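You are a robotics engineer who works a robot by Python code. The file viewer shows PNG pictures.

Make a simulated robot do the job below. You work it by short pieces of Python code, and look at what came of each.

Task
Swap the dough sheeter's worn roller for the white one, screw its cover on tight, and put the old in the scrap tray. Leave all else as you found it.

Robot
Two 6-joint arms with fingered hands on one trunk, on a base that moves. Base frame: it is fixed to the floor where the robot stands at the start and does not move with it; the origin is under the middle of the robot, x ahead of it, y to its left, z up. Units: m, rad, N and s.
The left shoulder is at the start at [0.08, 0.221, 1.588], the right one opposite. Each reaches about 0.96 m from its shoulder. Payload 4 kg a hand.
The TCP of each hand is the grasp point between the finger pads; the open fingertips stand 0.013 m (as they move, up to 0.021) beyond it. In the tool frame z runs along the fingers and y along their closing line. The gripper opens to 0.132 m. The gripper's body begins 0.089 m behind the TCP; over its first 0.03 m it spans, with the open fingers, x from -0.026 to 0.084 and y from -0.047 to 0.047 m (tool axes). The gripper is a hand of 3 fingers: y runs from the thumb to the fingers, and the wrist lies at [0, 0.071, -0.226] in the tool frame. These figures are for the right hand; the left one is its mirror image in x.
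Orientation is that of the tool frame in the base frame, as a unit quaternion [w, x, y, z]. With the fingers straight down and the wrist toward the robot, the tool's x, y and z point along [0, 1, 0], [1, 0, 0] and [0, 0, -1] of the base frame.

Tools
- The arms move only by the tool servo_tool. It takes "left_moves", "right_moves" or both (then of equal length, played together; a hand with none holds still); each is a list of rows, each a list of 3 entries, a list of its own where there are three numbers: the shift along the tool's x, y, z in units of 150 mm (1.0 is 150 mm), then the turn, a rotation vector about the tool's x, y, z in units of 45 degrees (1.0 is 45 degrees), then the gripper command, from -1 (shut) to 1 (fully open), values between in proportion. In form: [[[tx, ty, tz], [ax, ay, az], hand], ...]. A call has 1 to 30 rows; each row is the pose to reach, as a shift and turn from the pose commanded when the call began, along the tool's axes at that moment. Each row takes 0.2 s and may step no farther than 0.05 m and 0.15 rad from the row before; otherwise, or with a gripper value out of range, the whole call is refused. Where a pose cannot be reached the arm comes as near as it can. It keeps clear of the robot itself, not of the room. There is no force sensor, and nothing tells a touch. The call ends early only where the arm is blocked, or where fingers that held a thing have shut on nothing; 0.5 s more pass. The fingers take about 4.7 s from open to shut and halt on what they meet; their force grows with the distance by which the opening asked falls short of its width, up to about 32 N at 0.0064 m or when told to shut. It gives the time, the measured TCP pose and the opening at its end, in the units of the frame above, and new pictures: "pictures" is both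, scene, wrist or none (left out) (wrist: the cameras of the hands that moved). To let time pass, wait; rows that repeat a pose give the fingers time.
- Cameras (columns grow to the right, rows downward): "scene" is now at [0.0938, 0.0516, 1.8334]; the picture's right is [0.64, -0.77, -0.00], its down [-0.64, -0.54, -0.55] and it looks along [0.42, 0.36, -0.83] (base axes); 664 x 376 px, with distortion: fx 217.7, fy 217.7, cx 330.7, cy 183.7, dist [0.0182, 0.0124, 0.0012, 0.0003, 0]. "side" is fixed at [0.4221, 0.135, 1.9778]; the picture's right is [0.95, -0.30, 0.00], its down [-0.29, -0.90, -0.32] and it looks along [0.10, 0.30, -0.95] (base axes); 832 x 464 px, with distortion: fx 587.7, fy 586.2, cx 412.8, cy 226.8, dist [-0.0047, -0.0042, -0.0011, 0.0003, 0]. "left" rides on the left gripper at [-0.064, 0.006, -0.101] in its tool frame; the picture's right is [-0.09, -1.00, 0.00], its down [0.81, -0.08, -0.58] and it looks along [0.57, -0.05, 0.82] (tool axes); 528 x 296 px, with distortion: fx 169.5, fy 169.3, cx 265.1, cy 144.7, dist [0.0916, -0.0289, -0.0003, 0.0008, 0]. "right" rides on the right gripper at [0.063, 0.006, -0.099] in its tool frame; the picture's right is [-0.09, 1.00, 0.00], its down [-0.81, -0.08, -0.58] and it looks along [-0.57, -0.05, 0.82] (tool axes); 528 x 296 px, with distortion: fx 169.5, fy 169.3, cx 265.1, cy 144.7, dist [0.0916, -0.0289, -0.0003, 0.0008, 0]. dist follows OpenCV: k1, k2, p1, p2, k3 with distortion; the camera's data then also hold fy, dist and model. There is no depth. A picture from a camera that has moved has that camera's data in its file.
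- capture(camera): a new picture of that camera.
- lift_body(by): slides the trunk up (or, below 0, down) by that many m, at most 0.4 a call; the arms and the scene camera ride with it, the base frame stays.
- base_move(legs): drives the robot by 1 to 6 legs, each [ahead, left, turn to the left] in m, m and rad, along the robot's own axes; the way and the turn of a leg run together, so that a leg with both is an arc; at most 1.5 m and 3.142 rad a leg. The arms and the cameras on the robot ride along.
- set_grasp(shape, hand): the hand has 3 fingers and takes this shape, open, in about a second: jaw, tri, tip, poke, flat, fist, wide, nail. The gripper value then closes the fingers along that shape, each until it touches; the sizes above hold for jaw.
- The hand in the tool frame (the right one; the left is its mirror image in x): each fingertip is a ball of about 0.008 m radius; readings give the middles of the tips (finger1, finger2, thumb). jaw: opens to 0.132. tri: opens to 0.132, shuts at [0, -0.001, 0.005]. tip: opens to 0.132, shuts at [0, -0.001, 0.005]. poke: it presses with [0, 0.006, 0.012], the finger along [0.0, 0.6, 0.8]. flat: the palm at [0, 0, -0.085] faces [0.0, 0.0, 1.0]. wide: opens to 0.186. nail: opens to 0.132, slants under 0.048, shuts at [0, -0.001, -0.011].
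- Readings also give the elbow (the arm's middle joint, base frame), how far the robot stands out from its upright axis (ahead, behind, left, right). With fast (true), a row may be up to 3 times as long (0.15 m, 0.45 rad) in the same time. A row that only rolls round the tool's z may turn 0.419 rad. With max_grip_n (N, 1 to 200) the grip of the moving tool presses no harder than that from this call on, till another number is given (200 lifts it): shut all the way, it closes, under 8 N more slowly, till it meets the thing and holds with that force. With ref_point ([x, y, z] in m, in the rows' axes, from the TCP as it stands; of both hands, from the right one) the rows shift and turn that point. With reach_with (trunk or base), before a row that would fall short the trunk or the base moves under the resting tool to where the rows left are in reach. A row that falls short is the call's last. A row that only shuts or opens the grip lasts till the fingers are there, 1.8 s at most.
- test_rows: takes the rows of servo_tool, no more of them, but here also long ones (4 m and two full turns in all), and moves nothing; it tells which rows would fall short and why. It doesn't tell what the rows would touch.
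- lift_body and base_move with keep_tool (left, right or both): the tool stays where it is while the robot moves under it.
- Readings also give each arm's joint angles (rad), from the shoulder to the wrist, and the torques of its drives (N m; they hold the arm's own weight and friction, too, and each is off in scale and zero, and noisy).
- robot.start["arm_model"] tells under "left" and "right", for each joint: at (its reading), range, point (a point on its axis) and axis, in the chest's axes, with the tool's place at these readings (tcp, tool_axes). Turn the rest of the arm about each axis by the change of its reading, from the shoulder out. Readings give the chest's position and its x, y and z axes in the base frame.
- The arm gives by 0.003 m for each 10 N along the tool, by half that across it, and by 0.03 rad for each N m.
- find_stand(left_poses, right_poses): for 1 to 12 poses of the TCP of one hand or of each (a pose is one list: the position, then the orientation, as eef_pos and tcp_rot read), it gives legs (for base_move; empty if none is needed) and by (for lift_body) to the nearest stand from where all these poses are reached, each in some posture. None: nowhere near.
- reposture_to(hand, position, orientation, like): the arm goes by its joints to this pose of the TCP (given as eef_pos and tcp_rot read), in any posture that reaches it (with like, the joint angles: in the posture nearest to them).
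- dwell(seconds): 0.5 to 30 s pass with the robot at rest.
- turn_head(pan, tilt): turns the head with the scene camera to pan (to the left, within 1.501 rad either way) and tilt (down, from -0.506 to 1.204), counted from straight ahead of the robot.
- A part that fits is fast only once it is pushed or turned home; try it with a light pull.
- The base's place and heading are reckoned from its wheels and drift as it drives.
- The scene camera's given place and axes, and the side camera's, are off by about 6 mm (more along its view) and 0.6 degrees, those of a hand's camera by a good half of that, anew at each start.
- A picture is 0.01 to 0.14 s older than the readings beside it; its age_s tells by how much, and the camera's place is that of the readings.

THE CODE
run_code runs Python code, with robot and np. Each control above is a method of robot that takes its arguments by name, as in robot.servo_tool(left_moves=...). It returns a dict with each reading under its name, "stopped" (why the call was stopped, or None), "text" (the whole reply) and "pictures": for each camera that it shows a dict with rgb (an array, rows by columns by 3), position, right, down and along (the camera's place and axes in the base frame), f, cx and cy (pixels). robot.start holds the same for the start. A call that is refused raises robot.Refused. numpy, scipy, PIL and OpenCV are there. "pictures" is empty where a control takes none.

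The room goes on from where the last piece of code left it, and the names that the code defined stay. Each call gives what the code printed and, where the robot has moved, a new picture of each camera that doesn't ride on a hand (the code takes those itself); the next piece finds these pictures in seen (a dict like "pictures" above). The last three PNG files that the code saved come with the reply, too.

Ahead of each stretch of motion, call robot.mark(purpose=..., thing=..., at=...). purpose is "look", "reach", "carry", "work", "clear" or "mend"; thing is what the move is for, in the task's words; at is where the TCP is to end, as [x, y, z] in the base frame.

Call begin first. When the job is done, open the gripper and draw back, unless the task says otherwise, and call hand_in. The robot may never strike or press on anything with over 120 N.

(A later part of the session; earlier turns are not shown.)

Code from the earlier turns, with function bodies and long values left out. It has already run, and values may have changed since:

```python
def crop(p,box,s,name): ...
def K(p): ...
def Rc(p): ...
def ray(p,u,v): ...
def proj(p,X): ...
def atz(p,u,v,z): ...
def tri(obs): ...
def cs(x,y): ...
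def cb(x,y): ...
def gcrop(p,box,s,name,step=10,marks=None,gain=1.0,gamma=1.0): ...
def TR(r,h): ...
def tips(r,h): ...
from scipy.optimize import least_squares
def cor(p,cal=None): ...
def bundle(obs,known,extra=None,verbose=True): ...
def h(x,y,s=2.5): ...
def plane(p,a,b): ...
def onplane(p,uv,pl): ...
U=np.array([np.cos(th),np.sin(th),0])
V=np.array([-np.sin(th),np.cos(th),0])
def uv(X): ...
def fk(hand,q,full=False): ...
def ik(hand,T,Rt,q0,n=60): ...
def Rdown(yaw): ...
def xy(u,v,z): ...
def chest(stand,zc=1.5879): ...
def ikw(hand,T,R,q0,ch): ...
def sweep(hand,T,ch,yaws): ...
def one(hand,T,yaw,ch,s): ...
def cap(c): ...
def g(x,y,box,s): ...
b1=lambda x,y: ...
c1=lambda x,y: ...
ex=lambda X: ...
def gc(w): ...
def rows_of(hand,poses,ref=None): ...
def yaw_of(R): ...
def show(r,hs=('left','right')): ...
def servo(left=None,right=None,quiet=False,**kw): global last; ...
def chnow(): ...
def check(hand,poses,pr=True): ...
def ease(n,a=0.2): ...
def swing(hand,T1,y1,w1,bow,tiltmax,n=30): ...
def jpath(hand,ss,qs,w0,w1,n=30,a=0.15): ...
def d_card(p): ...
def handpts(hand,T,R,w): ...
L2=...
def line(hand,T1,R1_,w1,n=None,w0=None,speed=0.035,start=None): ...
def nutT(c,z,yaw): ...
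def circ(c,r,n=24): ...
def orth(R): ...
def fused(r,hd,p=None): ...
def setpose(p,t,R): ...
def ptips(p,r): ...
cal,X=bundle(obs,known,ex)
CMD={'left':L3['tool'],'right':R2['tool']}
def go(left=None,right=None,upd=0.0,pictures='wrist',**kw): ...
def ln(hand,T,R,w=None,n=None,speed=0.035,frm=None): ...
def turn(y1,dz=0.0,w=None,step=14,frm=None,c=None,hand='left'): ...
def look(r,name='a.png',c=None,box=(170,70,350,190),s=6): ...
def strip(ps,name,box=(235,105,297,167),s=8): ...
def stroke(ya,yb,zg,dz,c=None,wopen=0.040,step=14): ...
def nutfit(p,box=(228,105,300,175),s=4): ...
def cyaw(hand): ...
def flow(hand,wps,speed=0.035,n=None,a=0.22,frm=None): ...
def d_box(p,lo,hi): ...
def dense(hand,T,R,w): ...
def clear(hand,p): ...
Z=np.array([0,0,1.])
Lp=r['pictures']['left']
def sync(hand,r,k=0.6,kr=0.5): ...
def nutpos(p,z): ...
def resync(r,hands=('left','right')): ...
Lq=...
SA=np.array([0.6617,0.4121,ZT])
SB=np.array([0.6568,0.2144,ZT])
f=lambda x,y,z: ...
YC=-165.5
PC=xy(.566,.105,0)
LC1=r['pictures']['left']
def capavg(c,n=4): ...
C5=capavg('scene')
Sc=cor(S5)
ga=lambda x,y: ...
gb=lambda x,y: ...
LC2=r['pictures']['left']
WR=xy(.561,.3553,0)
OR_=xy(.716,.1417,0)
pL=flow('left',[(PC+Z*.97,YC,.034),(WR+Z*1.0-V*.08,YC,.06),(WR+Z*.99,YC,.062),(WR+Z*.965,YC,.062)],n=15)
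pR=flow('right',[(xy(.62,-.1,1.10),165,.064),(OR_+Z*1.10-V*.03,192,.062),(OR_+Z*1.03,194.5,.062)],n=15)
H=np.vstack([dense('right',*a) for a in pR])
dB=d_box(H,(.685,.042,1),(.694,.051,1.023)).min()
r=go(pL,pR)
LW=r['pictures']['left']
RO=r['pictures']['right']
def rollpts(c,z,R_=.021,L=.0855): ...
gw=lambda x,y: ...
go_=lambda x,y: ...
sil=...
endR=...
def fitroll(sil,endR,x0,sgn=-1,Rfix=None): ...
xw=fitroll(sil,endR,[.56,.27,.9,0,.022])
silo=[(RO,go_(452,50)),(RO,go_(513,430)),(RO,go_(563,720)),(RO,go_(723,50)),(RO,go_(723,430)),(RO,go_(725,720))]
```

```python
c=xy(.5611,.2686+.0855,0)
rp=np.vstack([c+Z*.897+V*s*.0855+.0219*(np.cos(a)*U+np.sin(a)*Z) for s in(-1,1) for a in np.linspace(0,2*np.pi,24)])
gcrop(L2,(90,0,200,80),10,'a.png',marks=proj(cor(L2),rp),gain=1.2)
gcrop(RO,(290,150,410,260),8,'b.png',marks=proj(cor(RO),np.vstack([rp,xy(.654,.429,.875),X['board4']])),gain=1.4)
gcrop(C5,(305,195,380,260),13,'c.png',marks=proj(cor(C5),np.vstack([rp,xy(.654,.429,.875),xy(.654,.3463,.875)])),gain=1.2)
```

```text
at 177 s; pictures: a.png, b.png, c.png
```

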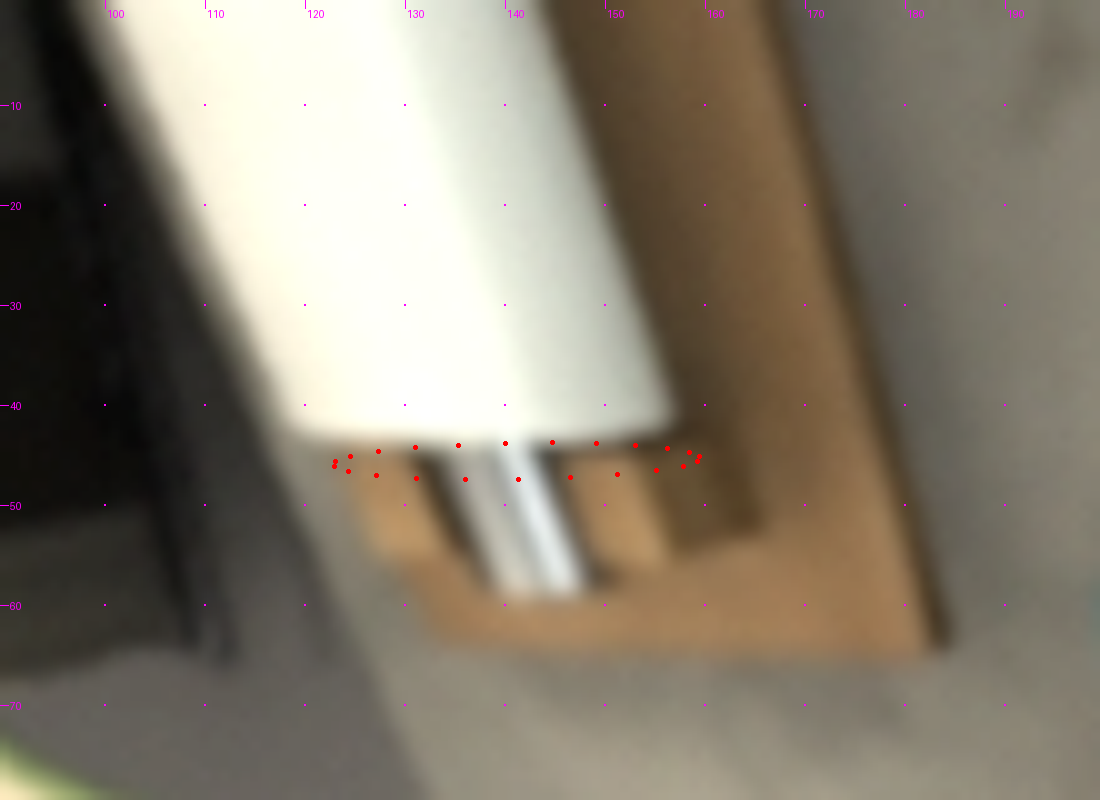

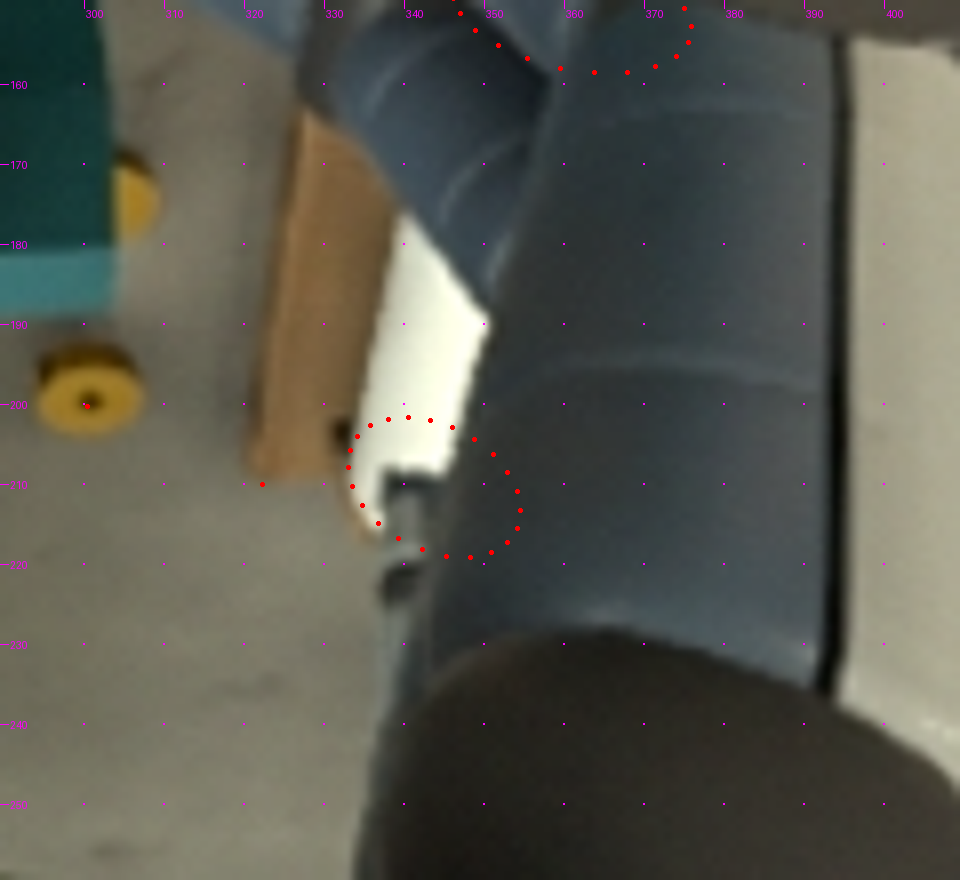

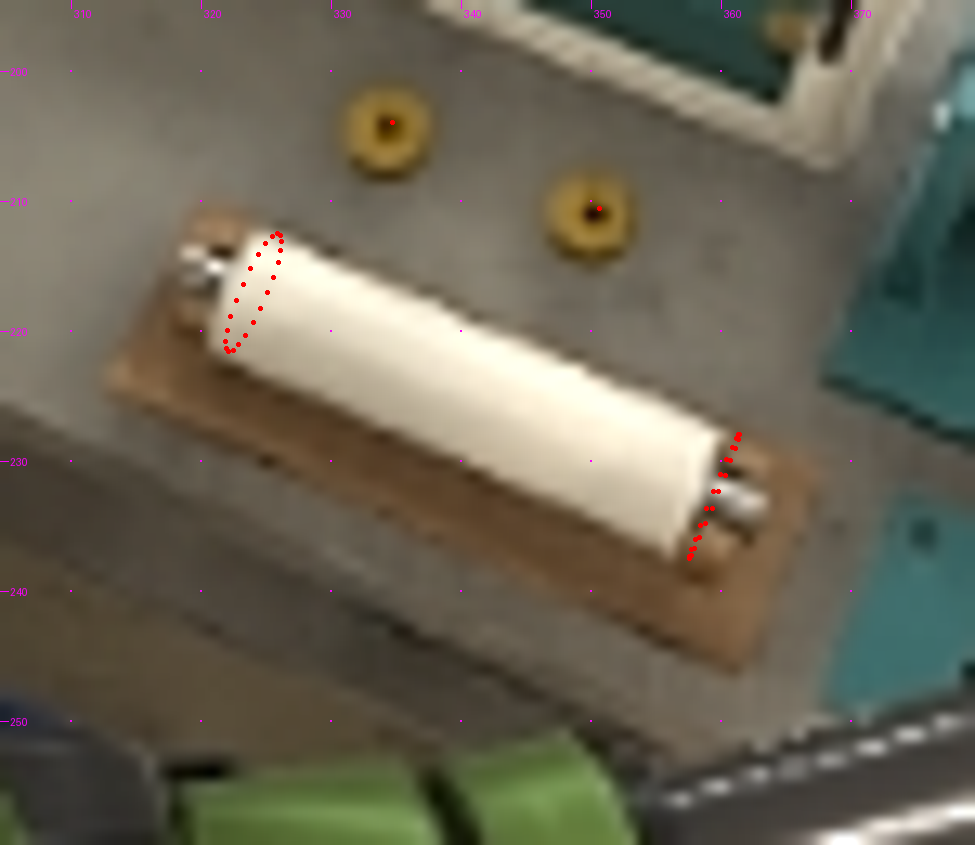

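```python
def fitroll(sil,ends,x0,Rfix=None,ch=0.001):
    an=np.linspace(0,np.pi,400)
    def f(x):
        c=xy(x[0],x[1],x[2]);a=V+x[3]*U;R_=x[4];res=[]
        for p,px in sil:
            o,d=ray(cor(p),*px);n=np.cross(d,a);res.append(abs((o-c)@n)/np.linalg.norm(n)-R_)
        for p,px in ends:
            o,d=ray(cor(p),*px);Q=c+(R_-ch)*(np.cos(an)[:,None]*(U-x[3]*V)+np.sin(an)[:,None]*Z)-o;E=Q-(Q@d)[:,None]*d;i=np.argmin(np.linalg.norm(E,axis=1));res.append(np.linalg.norm(E[i])*np.sign(E[i]@a))
        if Rfix: res.append((R_-Rfix)*10)
        return np.array(res)*1e3
    s=least_squares(f,x0,x_scale=.001,diff_step=None);print(s.x,s.fun.round(1));return s.x
sil[-4:]=[(L2,(144.3,3)),(L2,(156,38)),(L2,(100.5,3)),(L2,(117,38))];endR[-2]=(L2,(136,43.8));endR+=[(L2,(146,43.6))]
xw=fitroll(sil,endR,[.56,.273,.9,0,.022])
print([uv(atz(Sc,*gb(*a),xw[2])).round(4) for a in((175,258),(332,172),(540,843),(700,748),(210,148),(657,865))])
```

```text
[ 0.561   0.2728  0.9008 -0.0044  0.0225] [-0.6 -0.1  0.3 -0.3 -0.5 -1.1 -0.1  0.5  0.7  0.1 -0.3  0.4 -0.3 -0.2
  0.8 -0.5 -0.4  0.5 -0.6  0.1  1.   0.1 -0.2  0.6 -0.1]
[array([0.5364, 0.4444, 0.9008]), array([0.5803, 0.444 , 0.9008]), array([0.5375, 0.2719, 0.9008]), array([0.5814, 0.272 , 0.9008]), array([0.5579, 0.4652, 0.9008]), array([0.5581, 0.2531, 0.9008])]
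at 177 s; pictures: none, as the robot has not moved
```

```python
WR=xy(.5605,.358,0);OR_=xy(.7153,.142,0)
pL=ln('left',WR+Z*.904,Rdown(YC),w=.058,n=5);pR=ln('right',OR_+Z*.972,Rdown(YC),w=.058,n=5)
for p in(pL,pR): p+=[p[-1],(p[-1][0],p[-1][1],0.0)]
r=go(pL,pR,max_grip_n=200);LW1=r['pictures']['left'];RO1=r['pictures']['right']
gcrop(LW1,(150,30,400,260),4.6,'a.png',marks=proj(cor(LW1),rollpts(WR,.901,.022)))
gcrop(RO1,(130,30,380,260),4.6,'b.png',marks=proj(cor(RO1),np.vstack([rollpts(OR_,.969,.022),SA,SB])))
```

```text
t 180.5 stopped None chest z 1.5532  
  left cmd [0.4556 0.4846 0.904 ] yaw -165.5 err mm [-0.2 -1.1 -0.6] mrad [-2. -1.  2.] w 0.0388 
    q [0.052, -0.278, 0.0, 1.808, -0.175, -0.848, -2.869] tq [-1.12, 5.94, -1.2, 8.19, -0.19, 0.29, 0.21] 
    tips [[-0.0116, 0.028, 0.0048], [0.0122, 0.0289, 0.0055], [0.0008, -0.0265, 0.0035]]
  right cmd [0.6586 0.3131 0.972 ] yaw -165.5 err mm [ 1.5  0.4 -0.6] mrad [-2.  1. -1.] w 0.0398 
    q [-0.539, 0.51, 0.0, 1.038, -0.239, -0.883, -2.768] tq [0.84, 16.56, 0.61, 6.08, 0.3, 0.29, 0.21] 
    tips [[0.0118, 0.0291, 0.0043], [-0.0119, 0.0281, 0.0051], [0.0003, -0.0256, 0.0033]]
at 181 s; pictures: scene, side, a.png, b.png
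```

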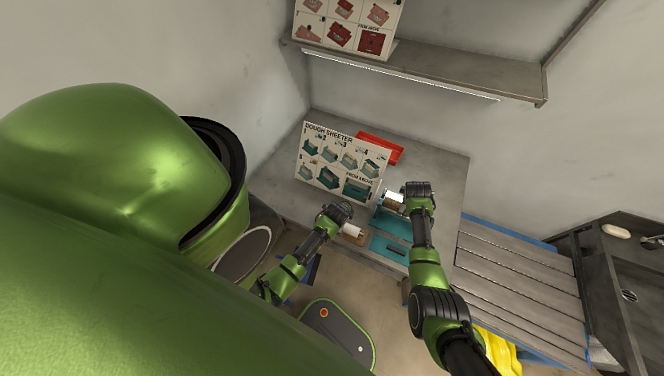

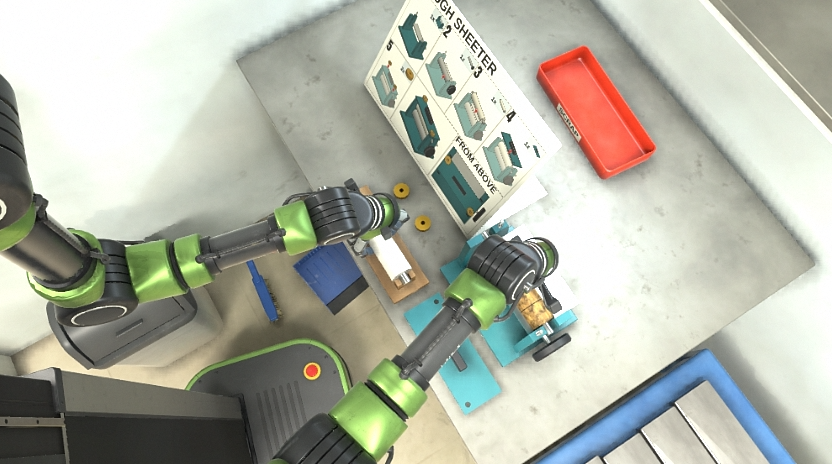

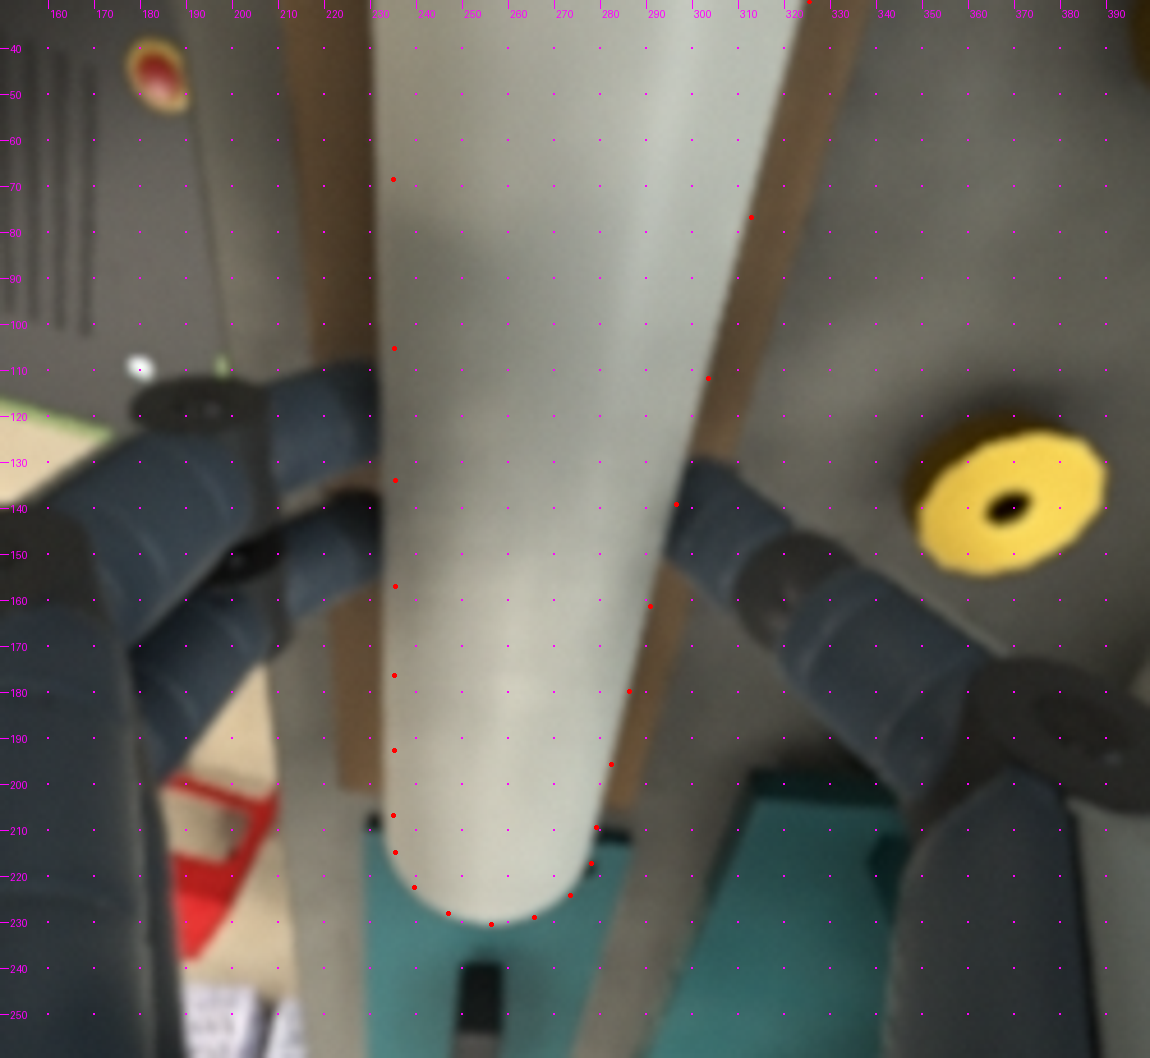

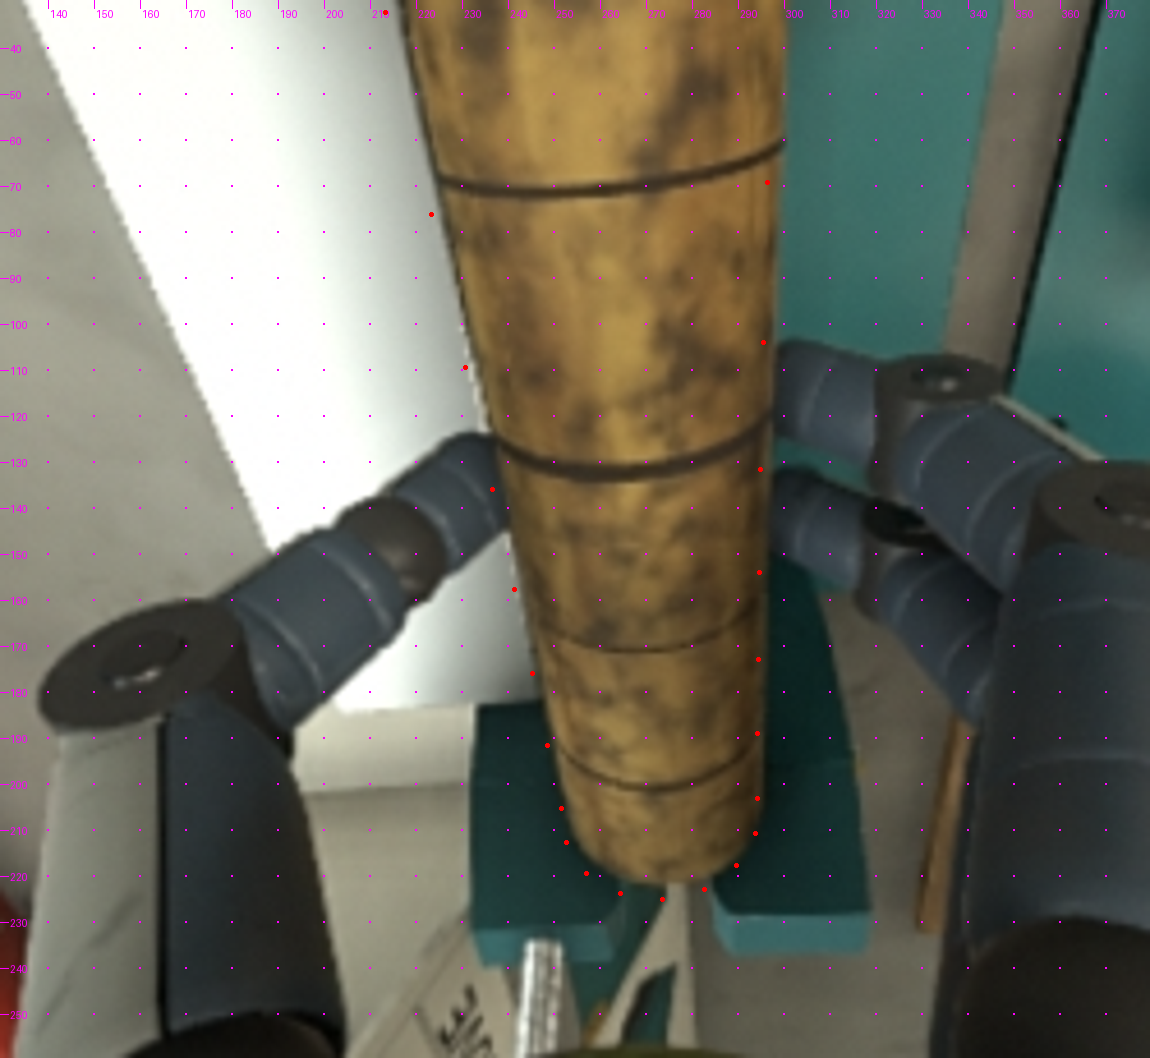

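```python
robot.mark(purpose='carry',thing='worn roller',at=xy(.53,-.2,1.09).tolist())
pL=ln('left',WR+Z*.965,Rdown(YC),n=8);pR=ln('right',OR_+U*.0007+Z*1.062,Rdown(YC),n=8)
r=go(pL,pR);LW2=r['pictures']['left'];RO2=r['pictures']['right']
strip([LW1,LW2],'a.png',box=(190,40,340,250),s=4);strip([RO1,RO2],'b.png',box=(190,40,340,250),s=4)
```

```text
t 183.1 stopped None chest z 1.5533  
  left cmd [0.4556 0.4846 0.965 ] yaw -165.5 err mm [1.1 0.6 0.8] mrad [-1. -1.  2.] w 0.0388 
    q [0.052, -0.286, 0.0, 1.995, -0.152, -1.023, -2.906] tq [-1.14, 5.95, -0.69, 8.0, -0.35, 0.47, 0.18] 
    tips [[-0.0116, 0.028, 0.0048], [0.0122, 0.0289, 0.0055], [0.0008, -0.0265, 0.0035]]
  right cmd [0.6593 0.3133 1.062 ] yaw -165.5 err mm [ 1.8 -0.  -0.1] mrad [-1.  2. -1.] w 0.0397 
    q [-0.539, 0.51, 0.0, 1.304, -0.201, -1.14, -2.836] tq [0.58, 18.71, 0.26, 6.78, 0.04, 0.62, 0.15] 
    tips [[0.0118, 0.0291, 0.0043], [-0.0119, 0.0281, 0.0051], [0.0003, -0.0256, 0.0033]]
at 183 s; pictures: scene, side, a.png, b.png
```

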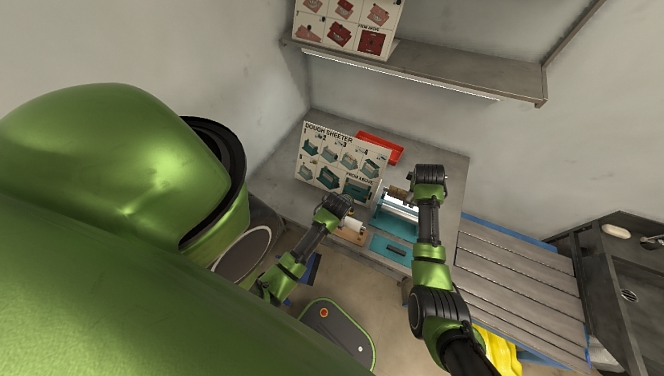

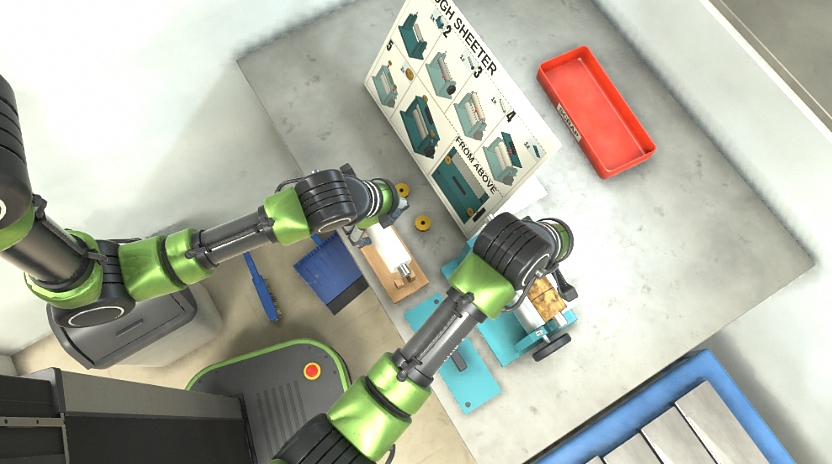

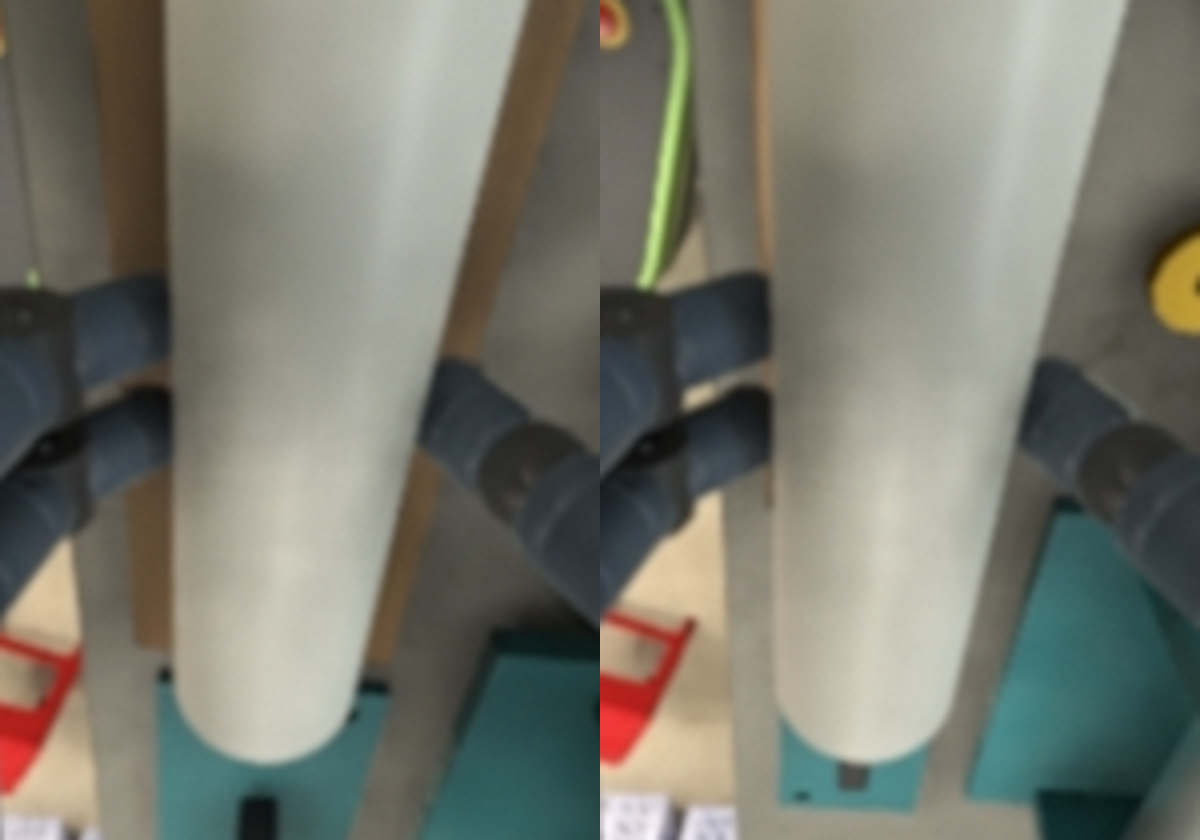

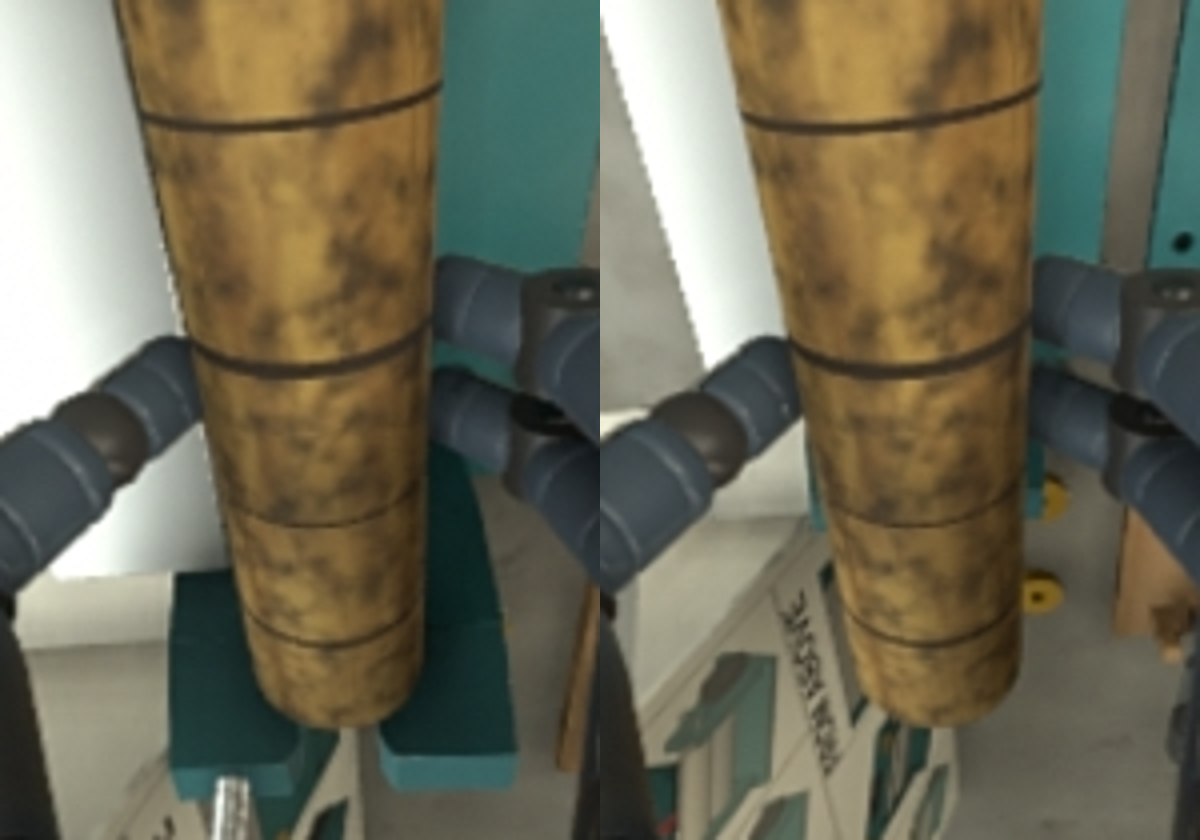

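```python
RW=np.array([0.56,-0.06,1.085]);TW=xy(.7168,.1417,0)
pR=flow('right',[(xy(.66,0.0,1.09),178,0),(RW,153,0)],n=15)
pL=flow('left',[(WR+Z*1.04-V*.01,-164,0),(xy(.64,.24,1.08),-164,0),(TW+Z*1.08,YC,0),(TW+Z*1.045,YC,0)],n=15)
clear('left',pL);clear('right',pR);print(np.array(check('left',pL,False))[:,6].min(),np.array(check('right',pR,False))[:,6].min())
dw=[round(float(np.linalg.norm(a[0]+a[1]@[0,.071,-.226]-b[0]-b[1]@[0,.071,-.226])),2) for a,b in zip(pL,pR)];print(dw)
def axis(a): return a[0]+np.linspace(-.106,.106,22)[:,None]*a[1][:,0]+a[1][:,2]*.003
dr=min(np.linalg.norm(axis(a)[:,None]-axis(b)[None],axis=2).min() for a,b in zip(pL,pR));ds=min(d_box(axis(a),(.674,.035,.86),(.758,.245,1.0)).min() for a in pL+pR);print(dr,ds)
t=robot.test_rows(left_moves=rows_of('left',pL,CMD['left']),right_moves=rows_of('right',pR,CMD['right']))['text'];print(t[:100])
if t.startswith('every') and min(dw)>.22 and dr>.08 and ds>.035:
    robot.mark(purpose='carry',thing='white roller',at=(TW+Z*.972).tolist())
    r=go(pL,pR);sync('left',r,.7,.4);sync('right',r,.7,.4);LW3=r['pictures']['left'];RO3=r['pictures']['right'];S6=capavg('side');C6=capavg('scene')
    gcrop(LW3,(170,100,350,260),6,'a.png',marks=proj(cor(LW3),np.vstack([SB,SB-Z*.018])))
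    gcrop(RO3,(255,160,375,280),8,'b.png',gain=1.3)
    gcrop(S6,(450,205,600,370),7,'c.png',gamma=1.4)
```

```text
rows 15 card 0.115 sheeter 0.031 cradle 0.026
rows 15 card 0.125 sheeter 0.049 cradle 0.182
-2.9055765570927288 -2.8319517915406522
[0.28, 0.28, 0.28, 0.28, 0.28, 0.27, 0.27, 0.27, 0.27, 0.28, 0.29, 0.31, 0.32, 0.33, 0.34]
0.09660021029457955 0.04200000000000004
every row is in reach
left fingertips at the last pose, as now bent (base frame): [[0.63, 0.317, 1.0
t 187.7 stopped None chest z 1.5538  
  left cmd [0.6601 0.3132 1.045 ] yaw -165.5 err mm [ 0.9 -0.4 -0.4] mrad [-1. -3.  0.] w 0.0389 
    q [-0.312, 0.346, 0.0, 1.51, -0.372, -1.255, -2.567] tq [0.35, 23.9, -1.45, 8.08, -0.31, 0.38, 0.14] 
    tips [[-0.0116, 0.028, 0.0048], [0.0122, 0.0289, 0.0055], [0.0008, -0.0265, 0.0035]]
  right cmd [ 0.56  -0.06   1.085] yaw 153.0 err mm [0.5 1.  1. ] mrad [ 1.  3. -2.] w 0.0397 
    q [0.093, 0.077, 0.0, 1.995, -0.243, -1.414, -2.806] tq [0.93, 9.42, 0.53, 6.91, 0.04, 0.43, 0.3] 
    tips [[0.0118, 0.0291, 0.0043], [-0.0119, 0.0281, 0.0051], [-0.0002, -0.026, 0.0034]]
at 188 s; pictures: scene, side, a.png, b.png, c.png
```

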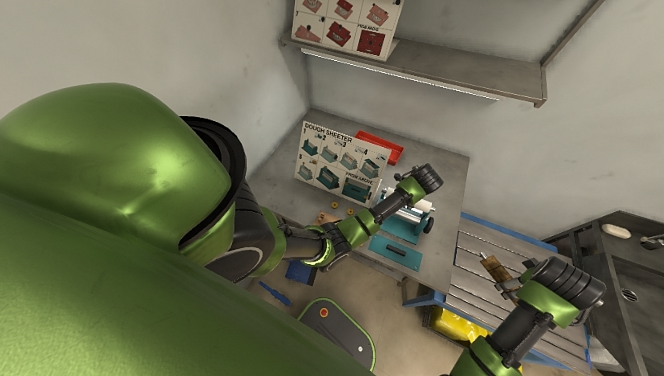

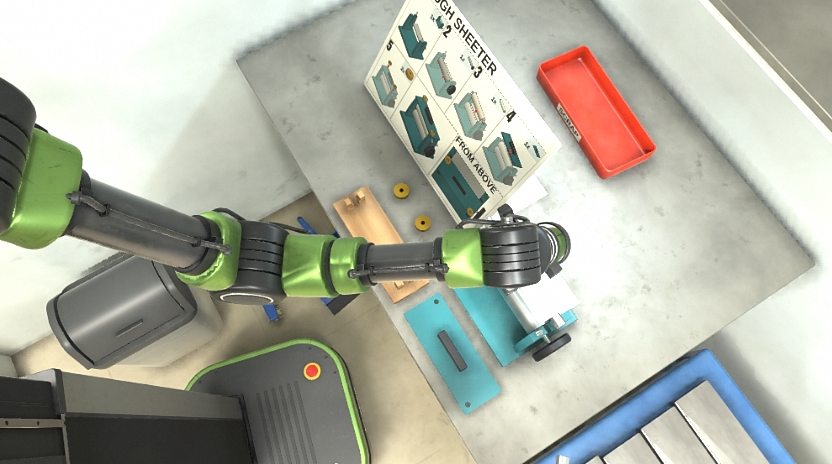

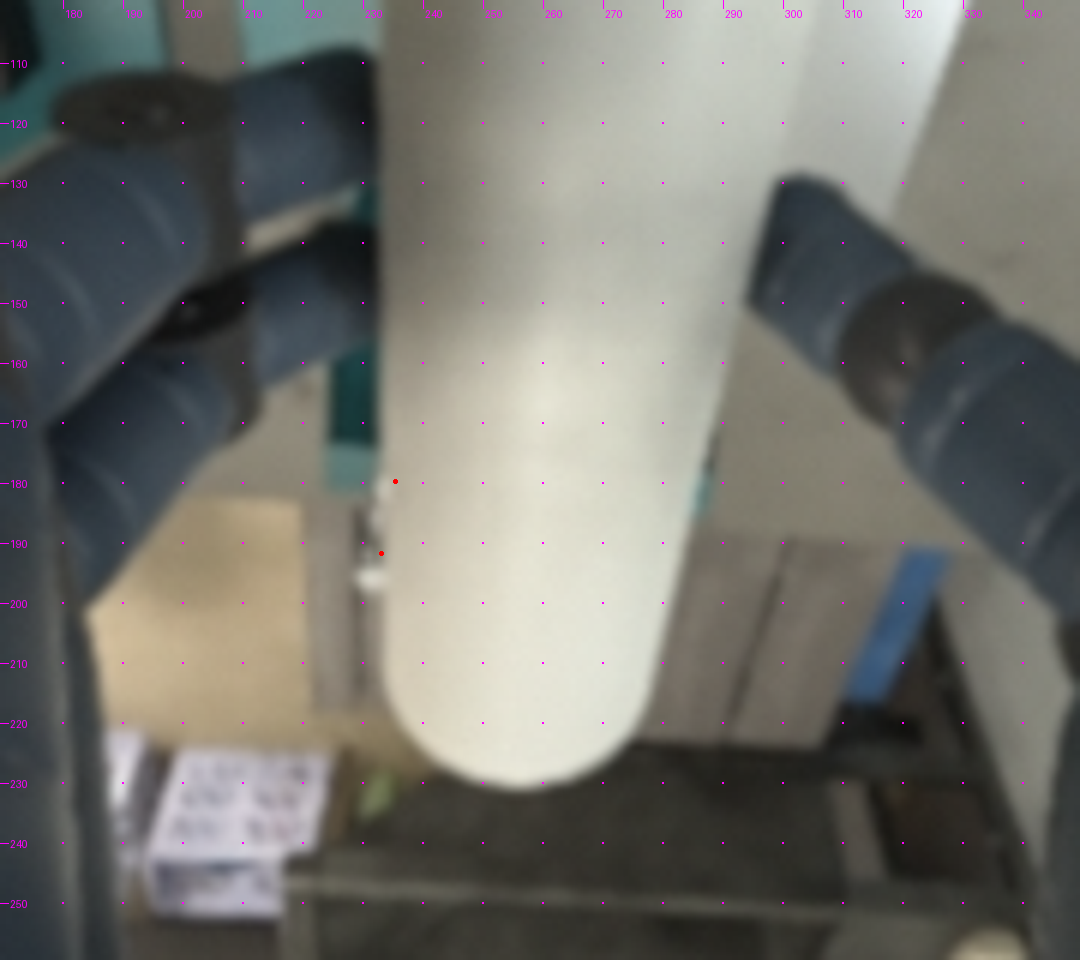

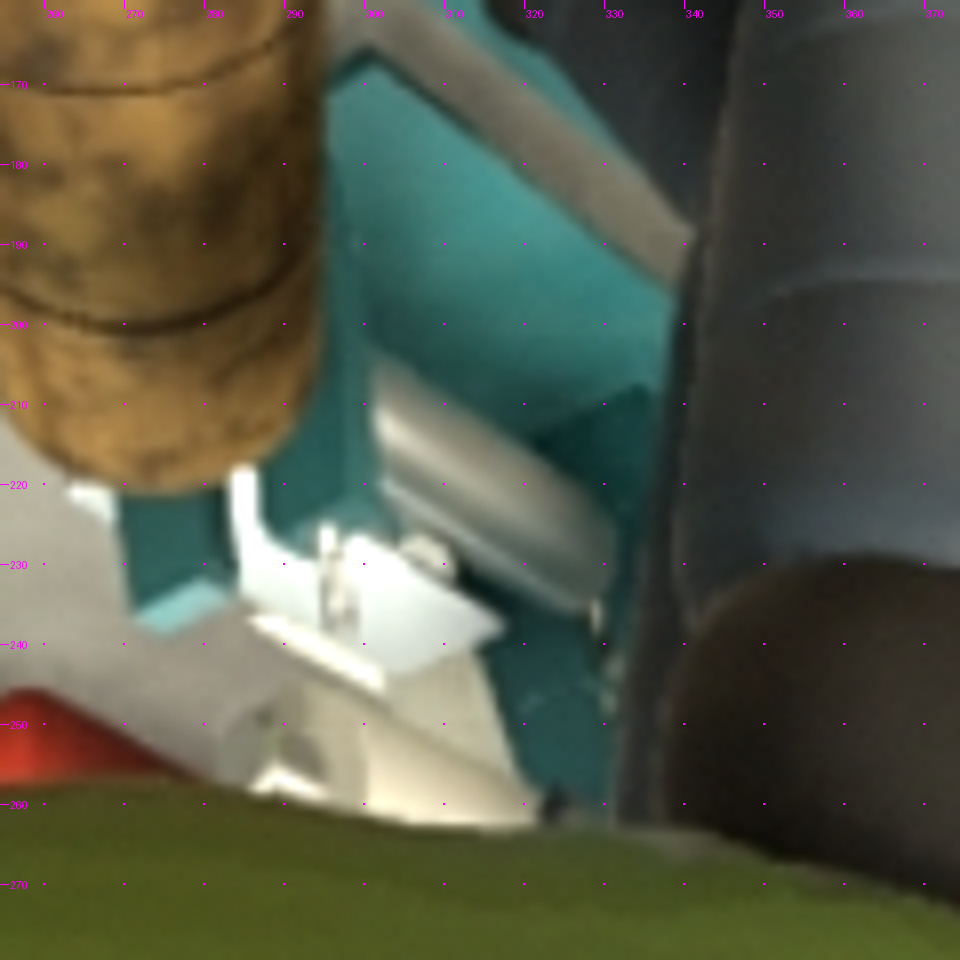

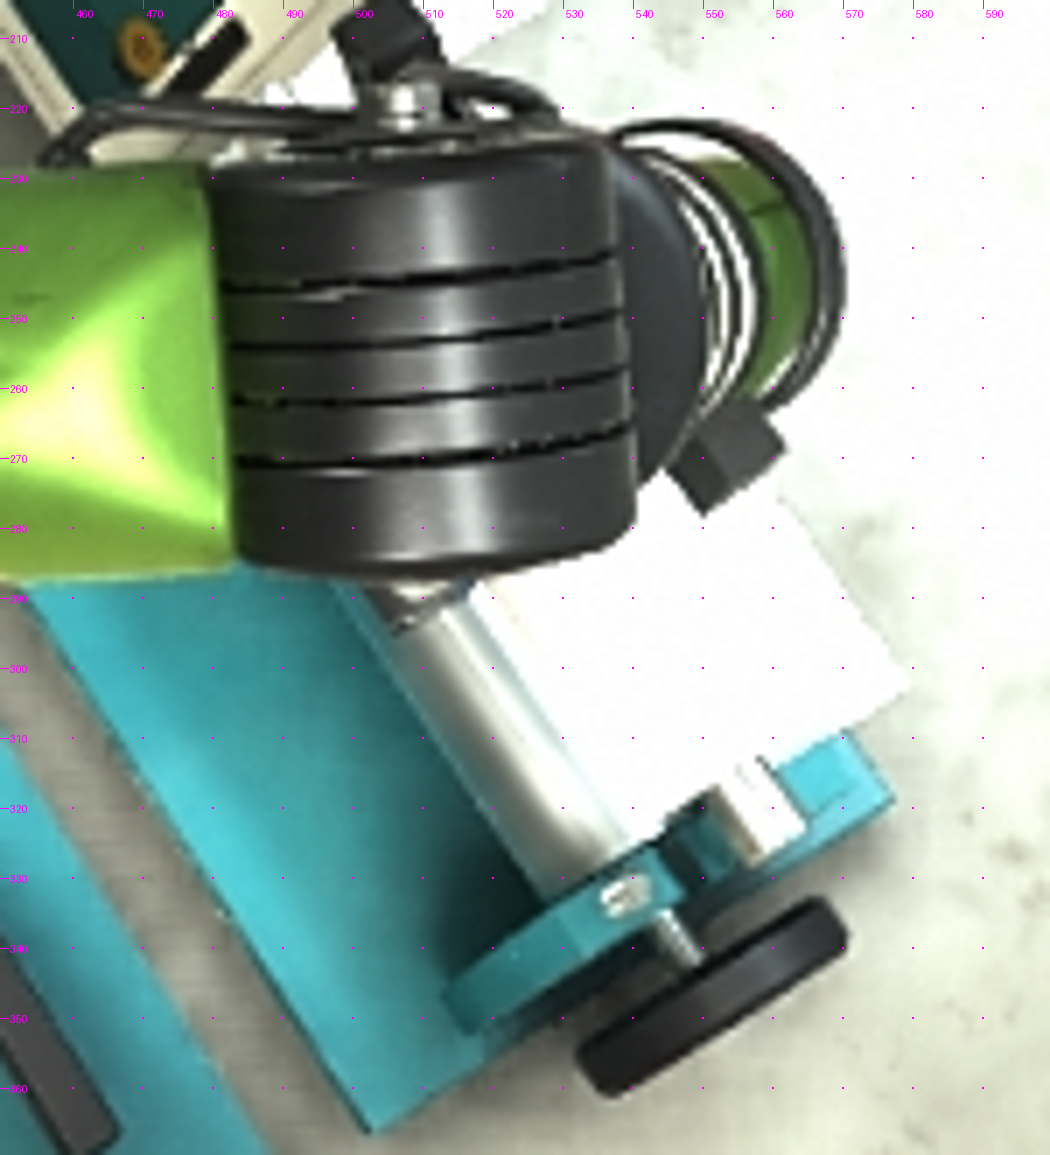

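```python
for n,a,z in(('stub end',(781,847),1.042),('body end',(738,771),1.042),('body end2',(640,838),1.042),('old stub end',(704,897),.969),('old body',(660,828),.969),('cheek in',(600,872),.998),('cheek in',(810,750),.998)): print(n,uv(atz(Sc,*ga(*a),z)))
print(uv(CMD['left'][0]))
q=cor(LW3);print('cheek edges',uv(atz(q,223.7,177,.998)),uv(atz(q,287.8,182,.998)),'stud top',uv(atz(q,231.3,196,1.0225)))
zz=CMD['left'][0][2]-.003
for row,a,b in((210,233.2,279),(120,232.6,300.7)): print('roller mid',(uv(atz(q,a,row,zz))+uv(atz(q,b,row,zz)))/2)
gcrop(C6,(365,180,445,250),13,'c.png',gain=1.1)
```

```text
stub end [0.7155 0.0363 1.042 ]
body end [0.7173 0.0555 1.042 ]
body end2 [0.6895 0.0546 1.042 ]
old stub end [0.7138 0.0368 0.969 ]
old body [0.7144 0.0561 0.969 ]
cheek in [0.6884 0.0542 0.998 ]
cheek in [0.7479 0.0519 0.998 ]
[0.7173 0.1413 1.0447]
cheek edges [0.6752 0.0501 0.998 ] [0.7546 0.0489 0.998 ] stud top [0.6884 0.047  1.0225]
roller mid [0.7165 0.0528 1.0417]
roller mid [0.7164 0.1548 1.0417]
at 188 s; pictures: c.png
```

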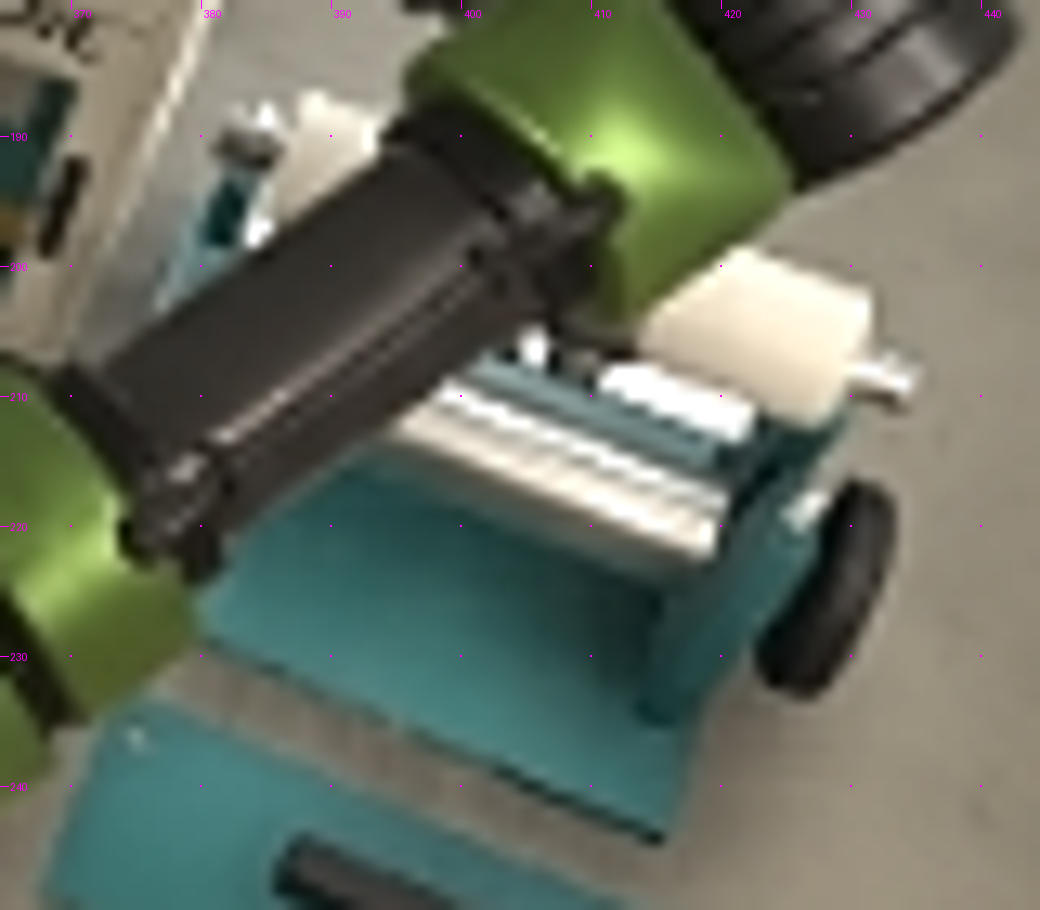

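```python
TW=xy(.7160,.1419,0)
r=go(ln('left',TW+Z*1.03,Rdown(YC),n=2)[:-1]+[(TW+Z*z,Rdown(YC),0.) for z in(1.029,1.022,1.015,1.009,1.003,0.999)])
e=fused(r,'left')[0]-CMD['left'][0]
if e[2]<.002 and r['left_joint torques'][1]>18:
    r=go(ln('left',TW+Z*.973,Rdown(YC),n=5))
LW4=r['pictures']['left'];S7=capavg('side');R7=cap('right')
strip([LW2,LW4],'a.png',box=(190,40,340,270),s=4);gcrop(R7,(255,160,375,280),8,'b.png',gain=1.3);gcrop(S7,(450,205,600,370),7,'c.png',gamma=1.4)
```

```text
t 189.8 stopped None chest z 1.5538  
  left cmd [0.6593 0.3132 0.999 ] yaw -165.5 err mm [-0.7 -0.2  0.9] mrad [0. 2. 1.] w 0.0389 
    q [-0.314, 0.332, 0.0, 1.398, -0.389, -1.141, -2.519] tq [-0.08, 23.07, -1.05, 8.72, -0.34, 0.27, 0.11] 
    tips [[-0.0116, 0.028, 0.0048], [0.0122, 0.0289, 0.0055], [0.0008, -0.0265, 0.0035]]
t 191.1 stopped None chest z 1.5538  
  left cmd [0.6593 0.3132 0.973 ] yaw -165.5 err mm [ 0.1 -1.4  1.3] mrad [ 1.  2. -2.] w 0.0386 
    q [-0.316, 0.332, 0.0, 1.325, -0.403, -1.073, -2.487] tq [-1.12, 23.56, -0.87, 7.75, -0.37, 0.23, 0.22] 
    tips [[-0.0116, 0.028, 0.0048], [0.0122, 0.0289, 0.0055], [-0.0002, -0.027, 0.0034]]
at 191 s; pictures: scene, side, a.png, b.png, c.png
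```

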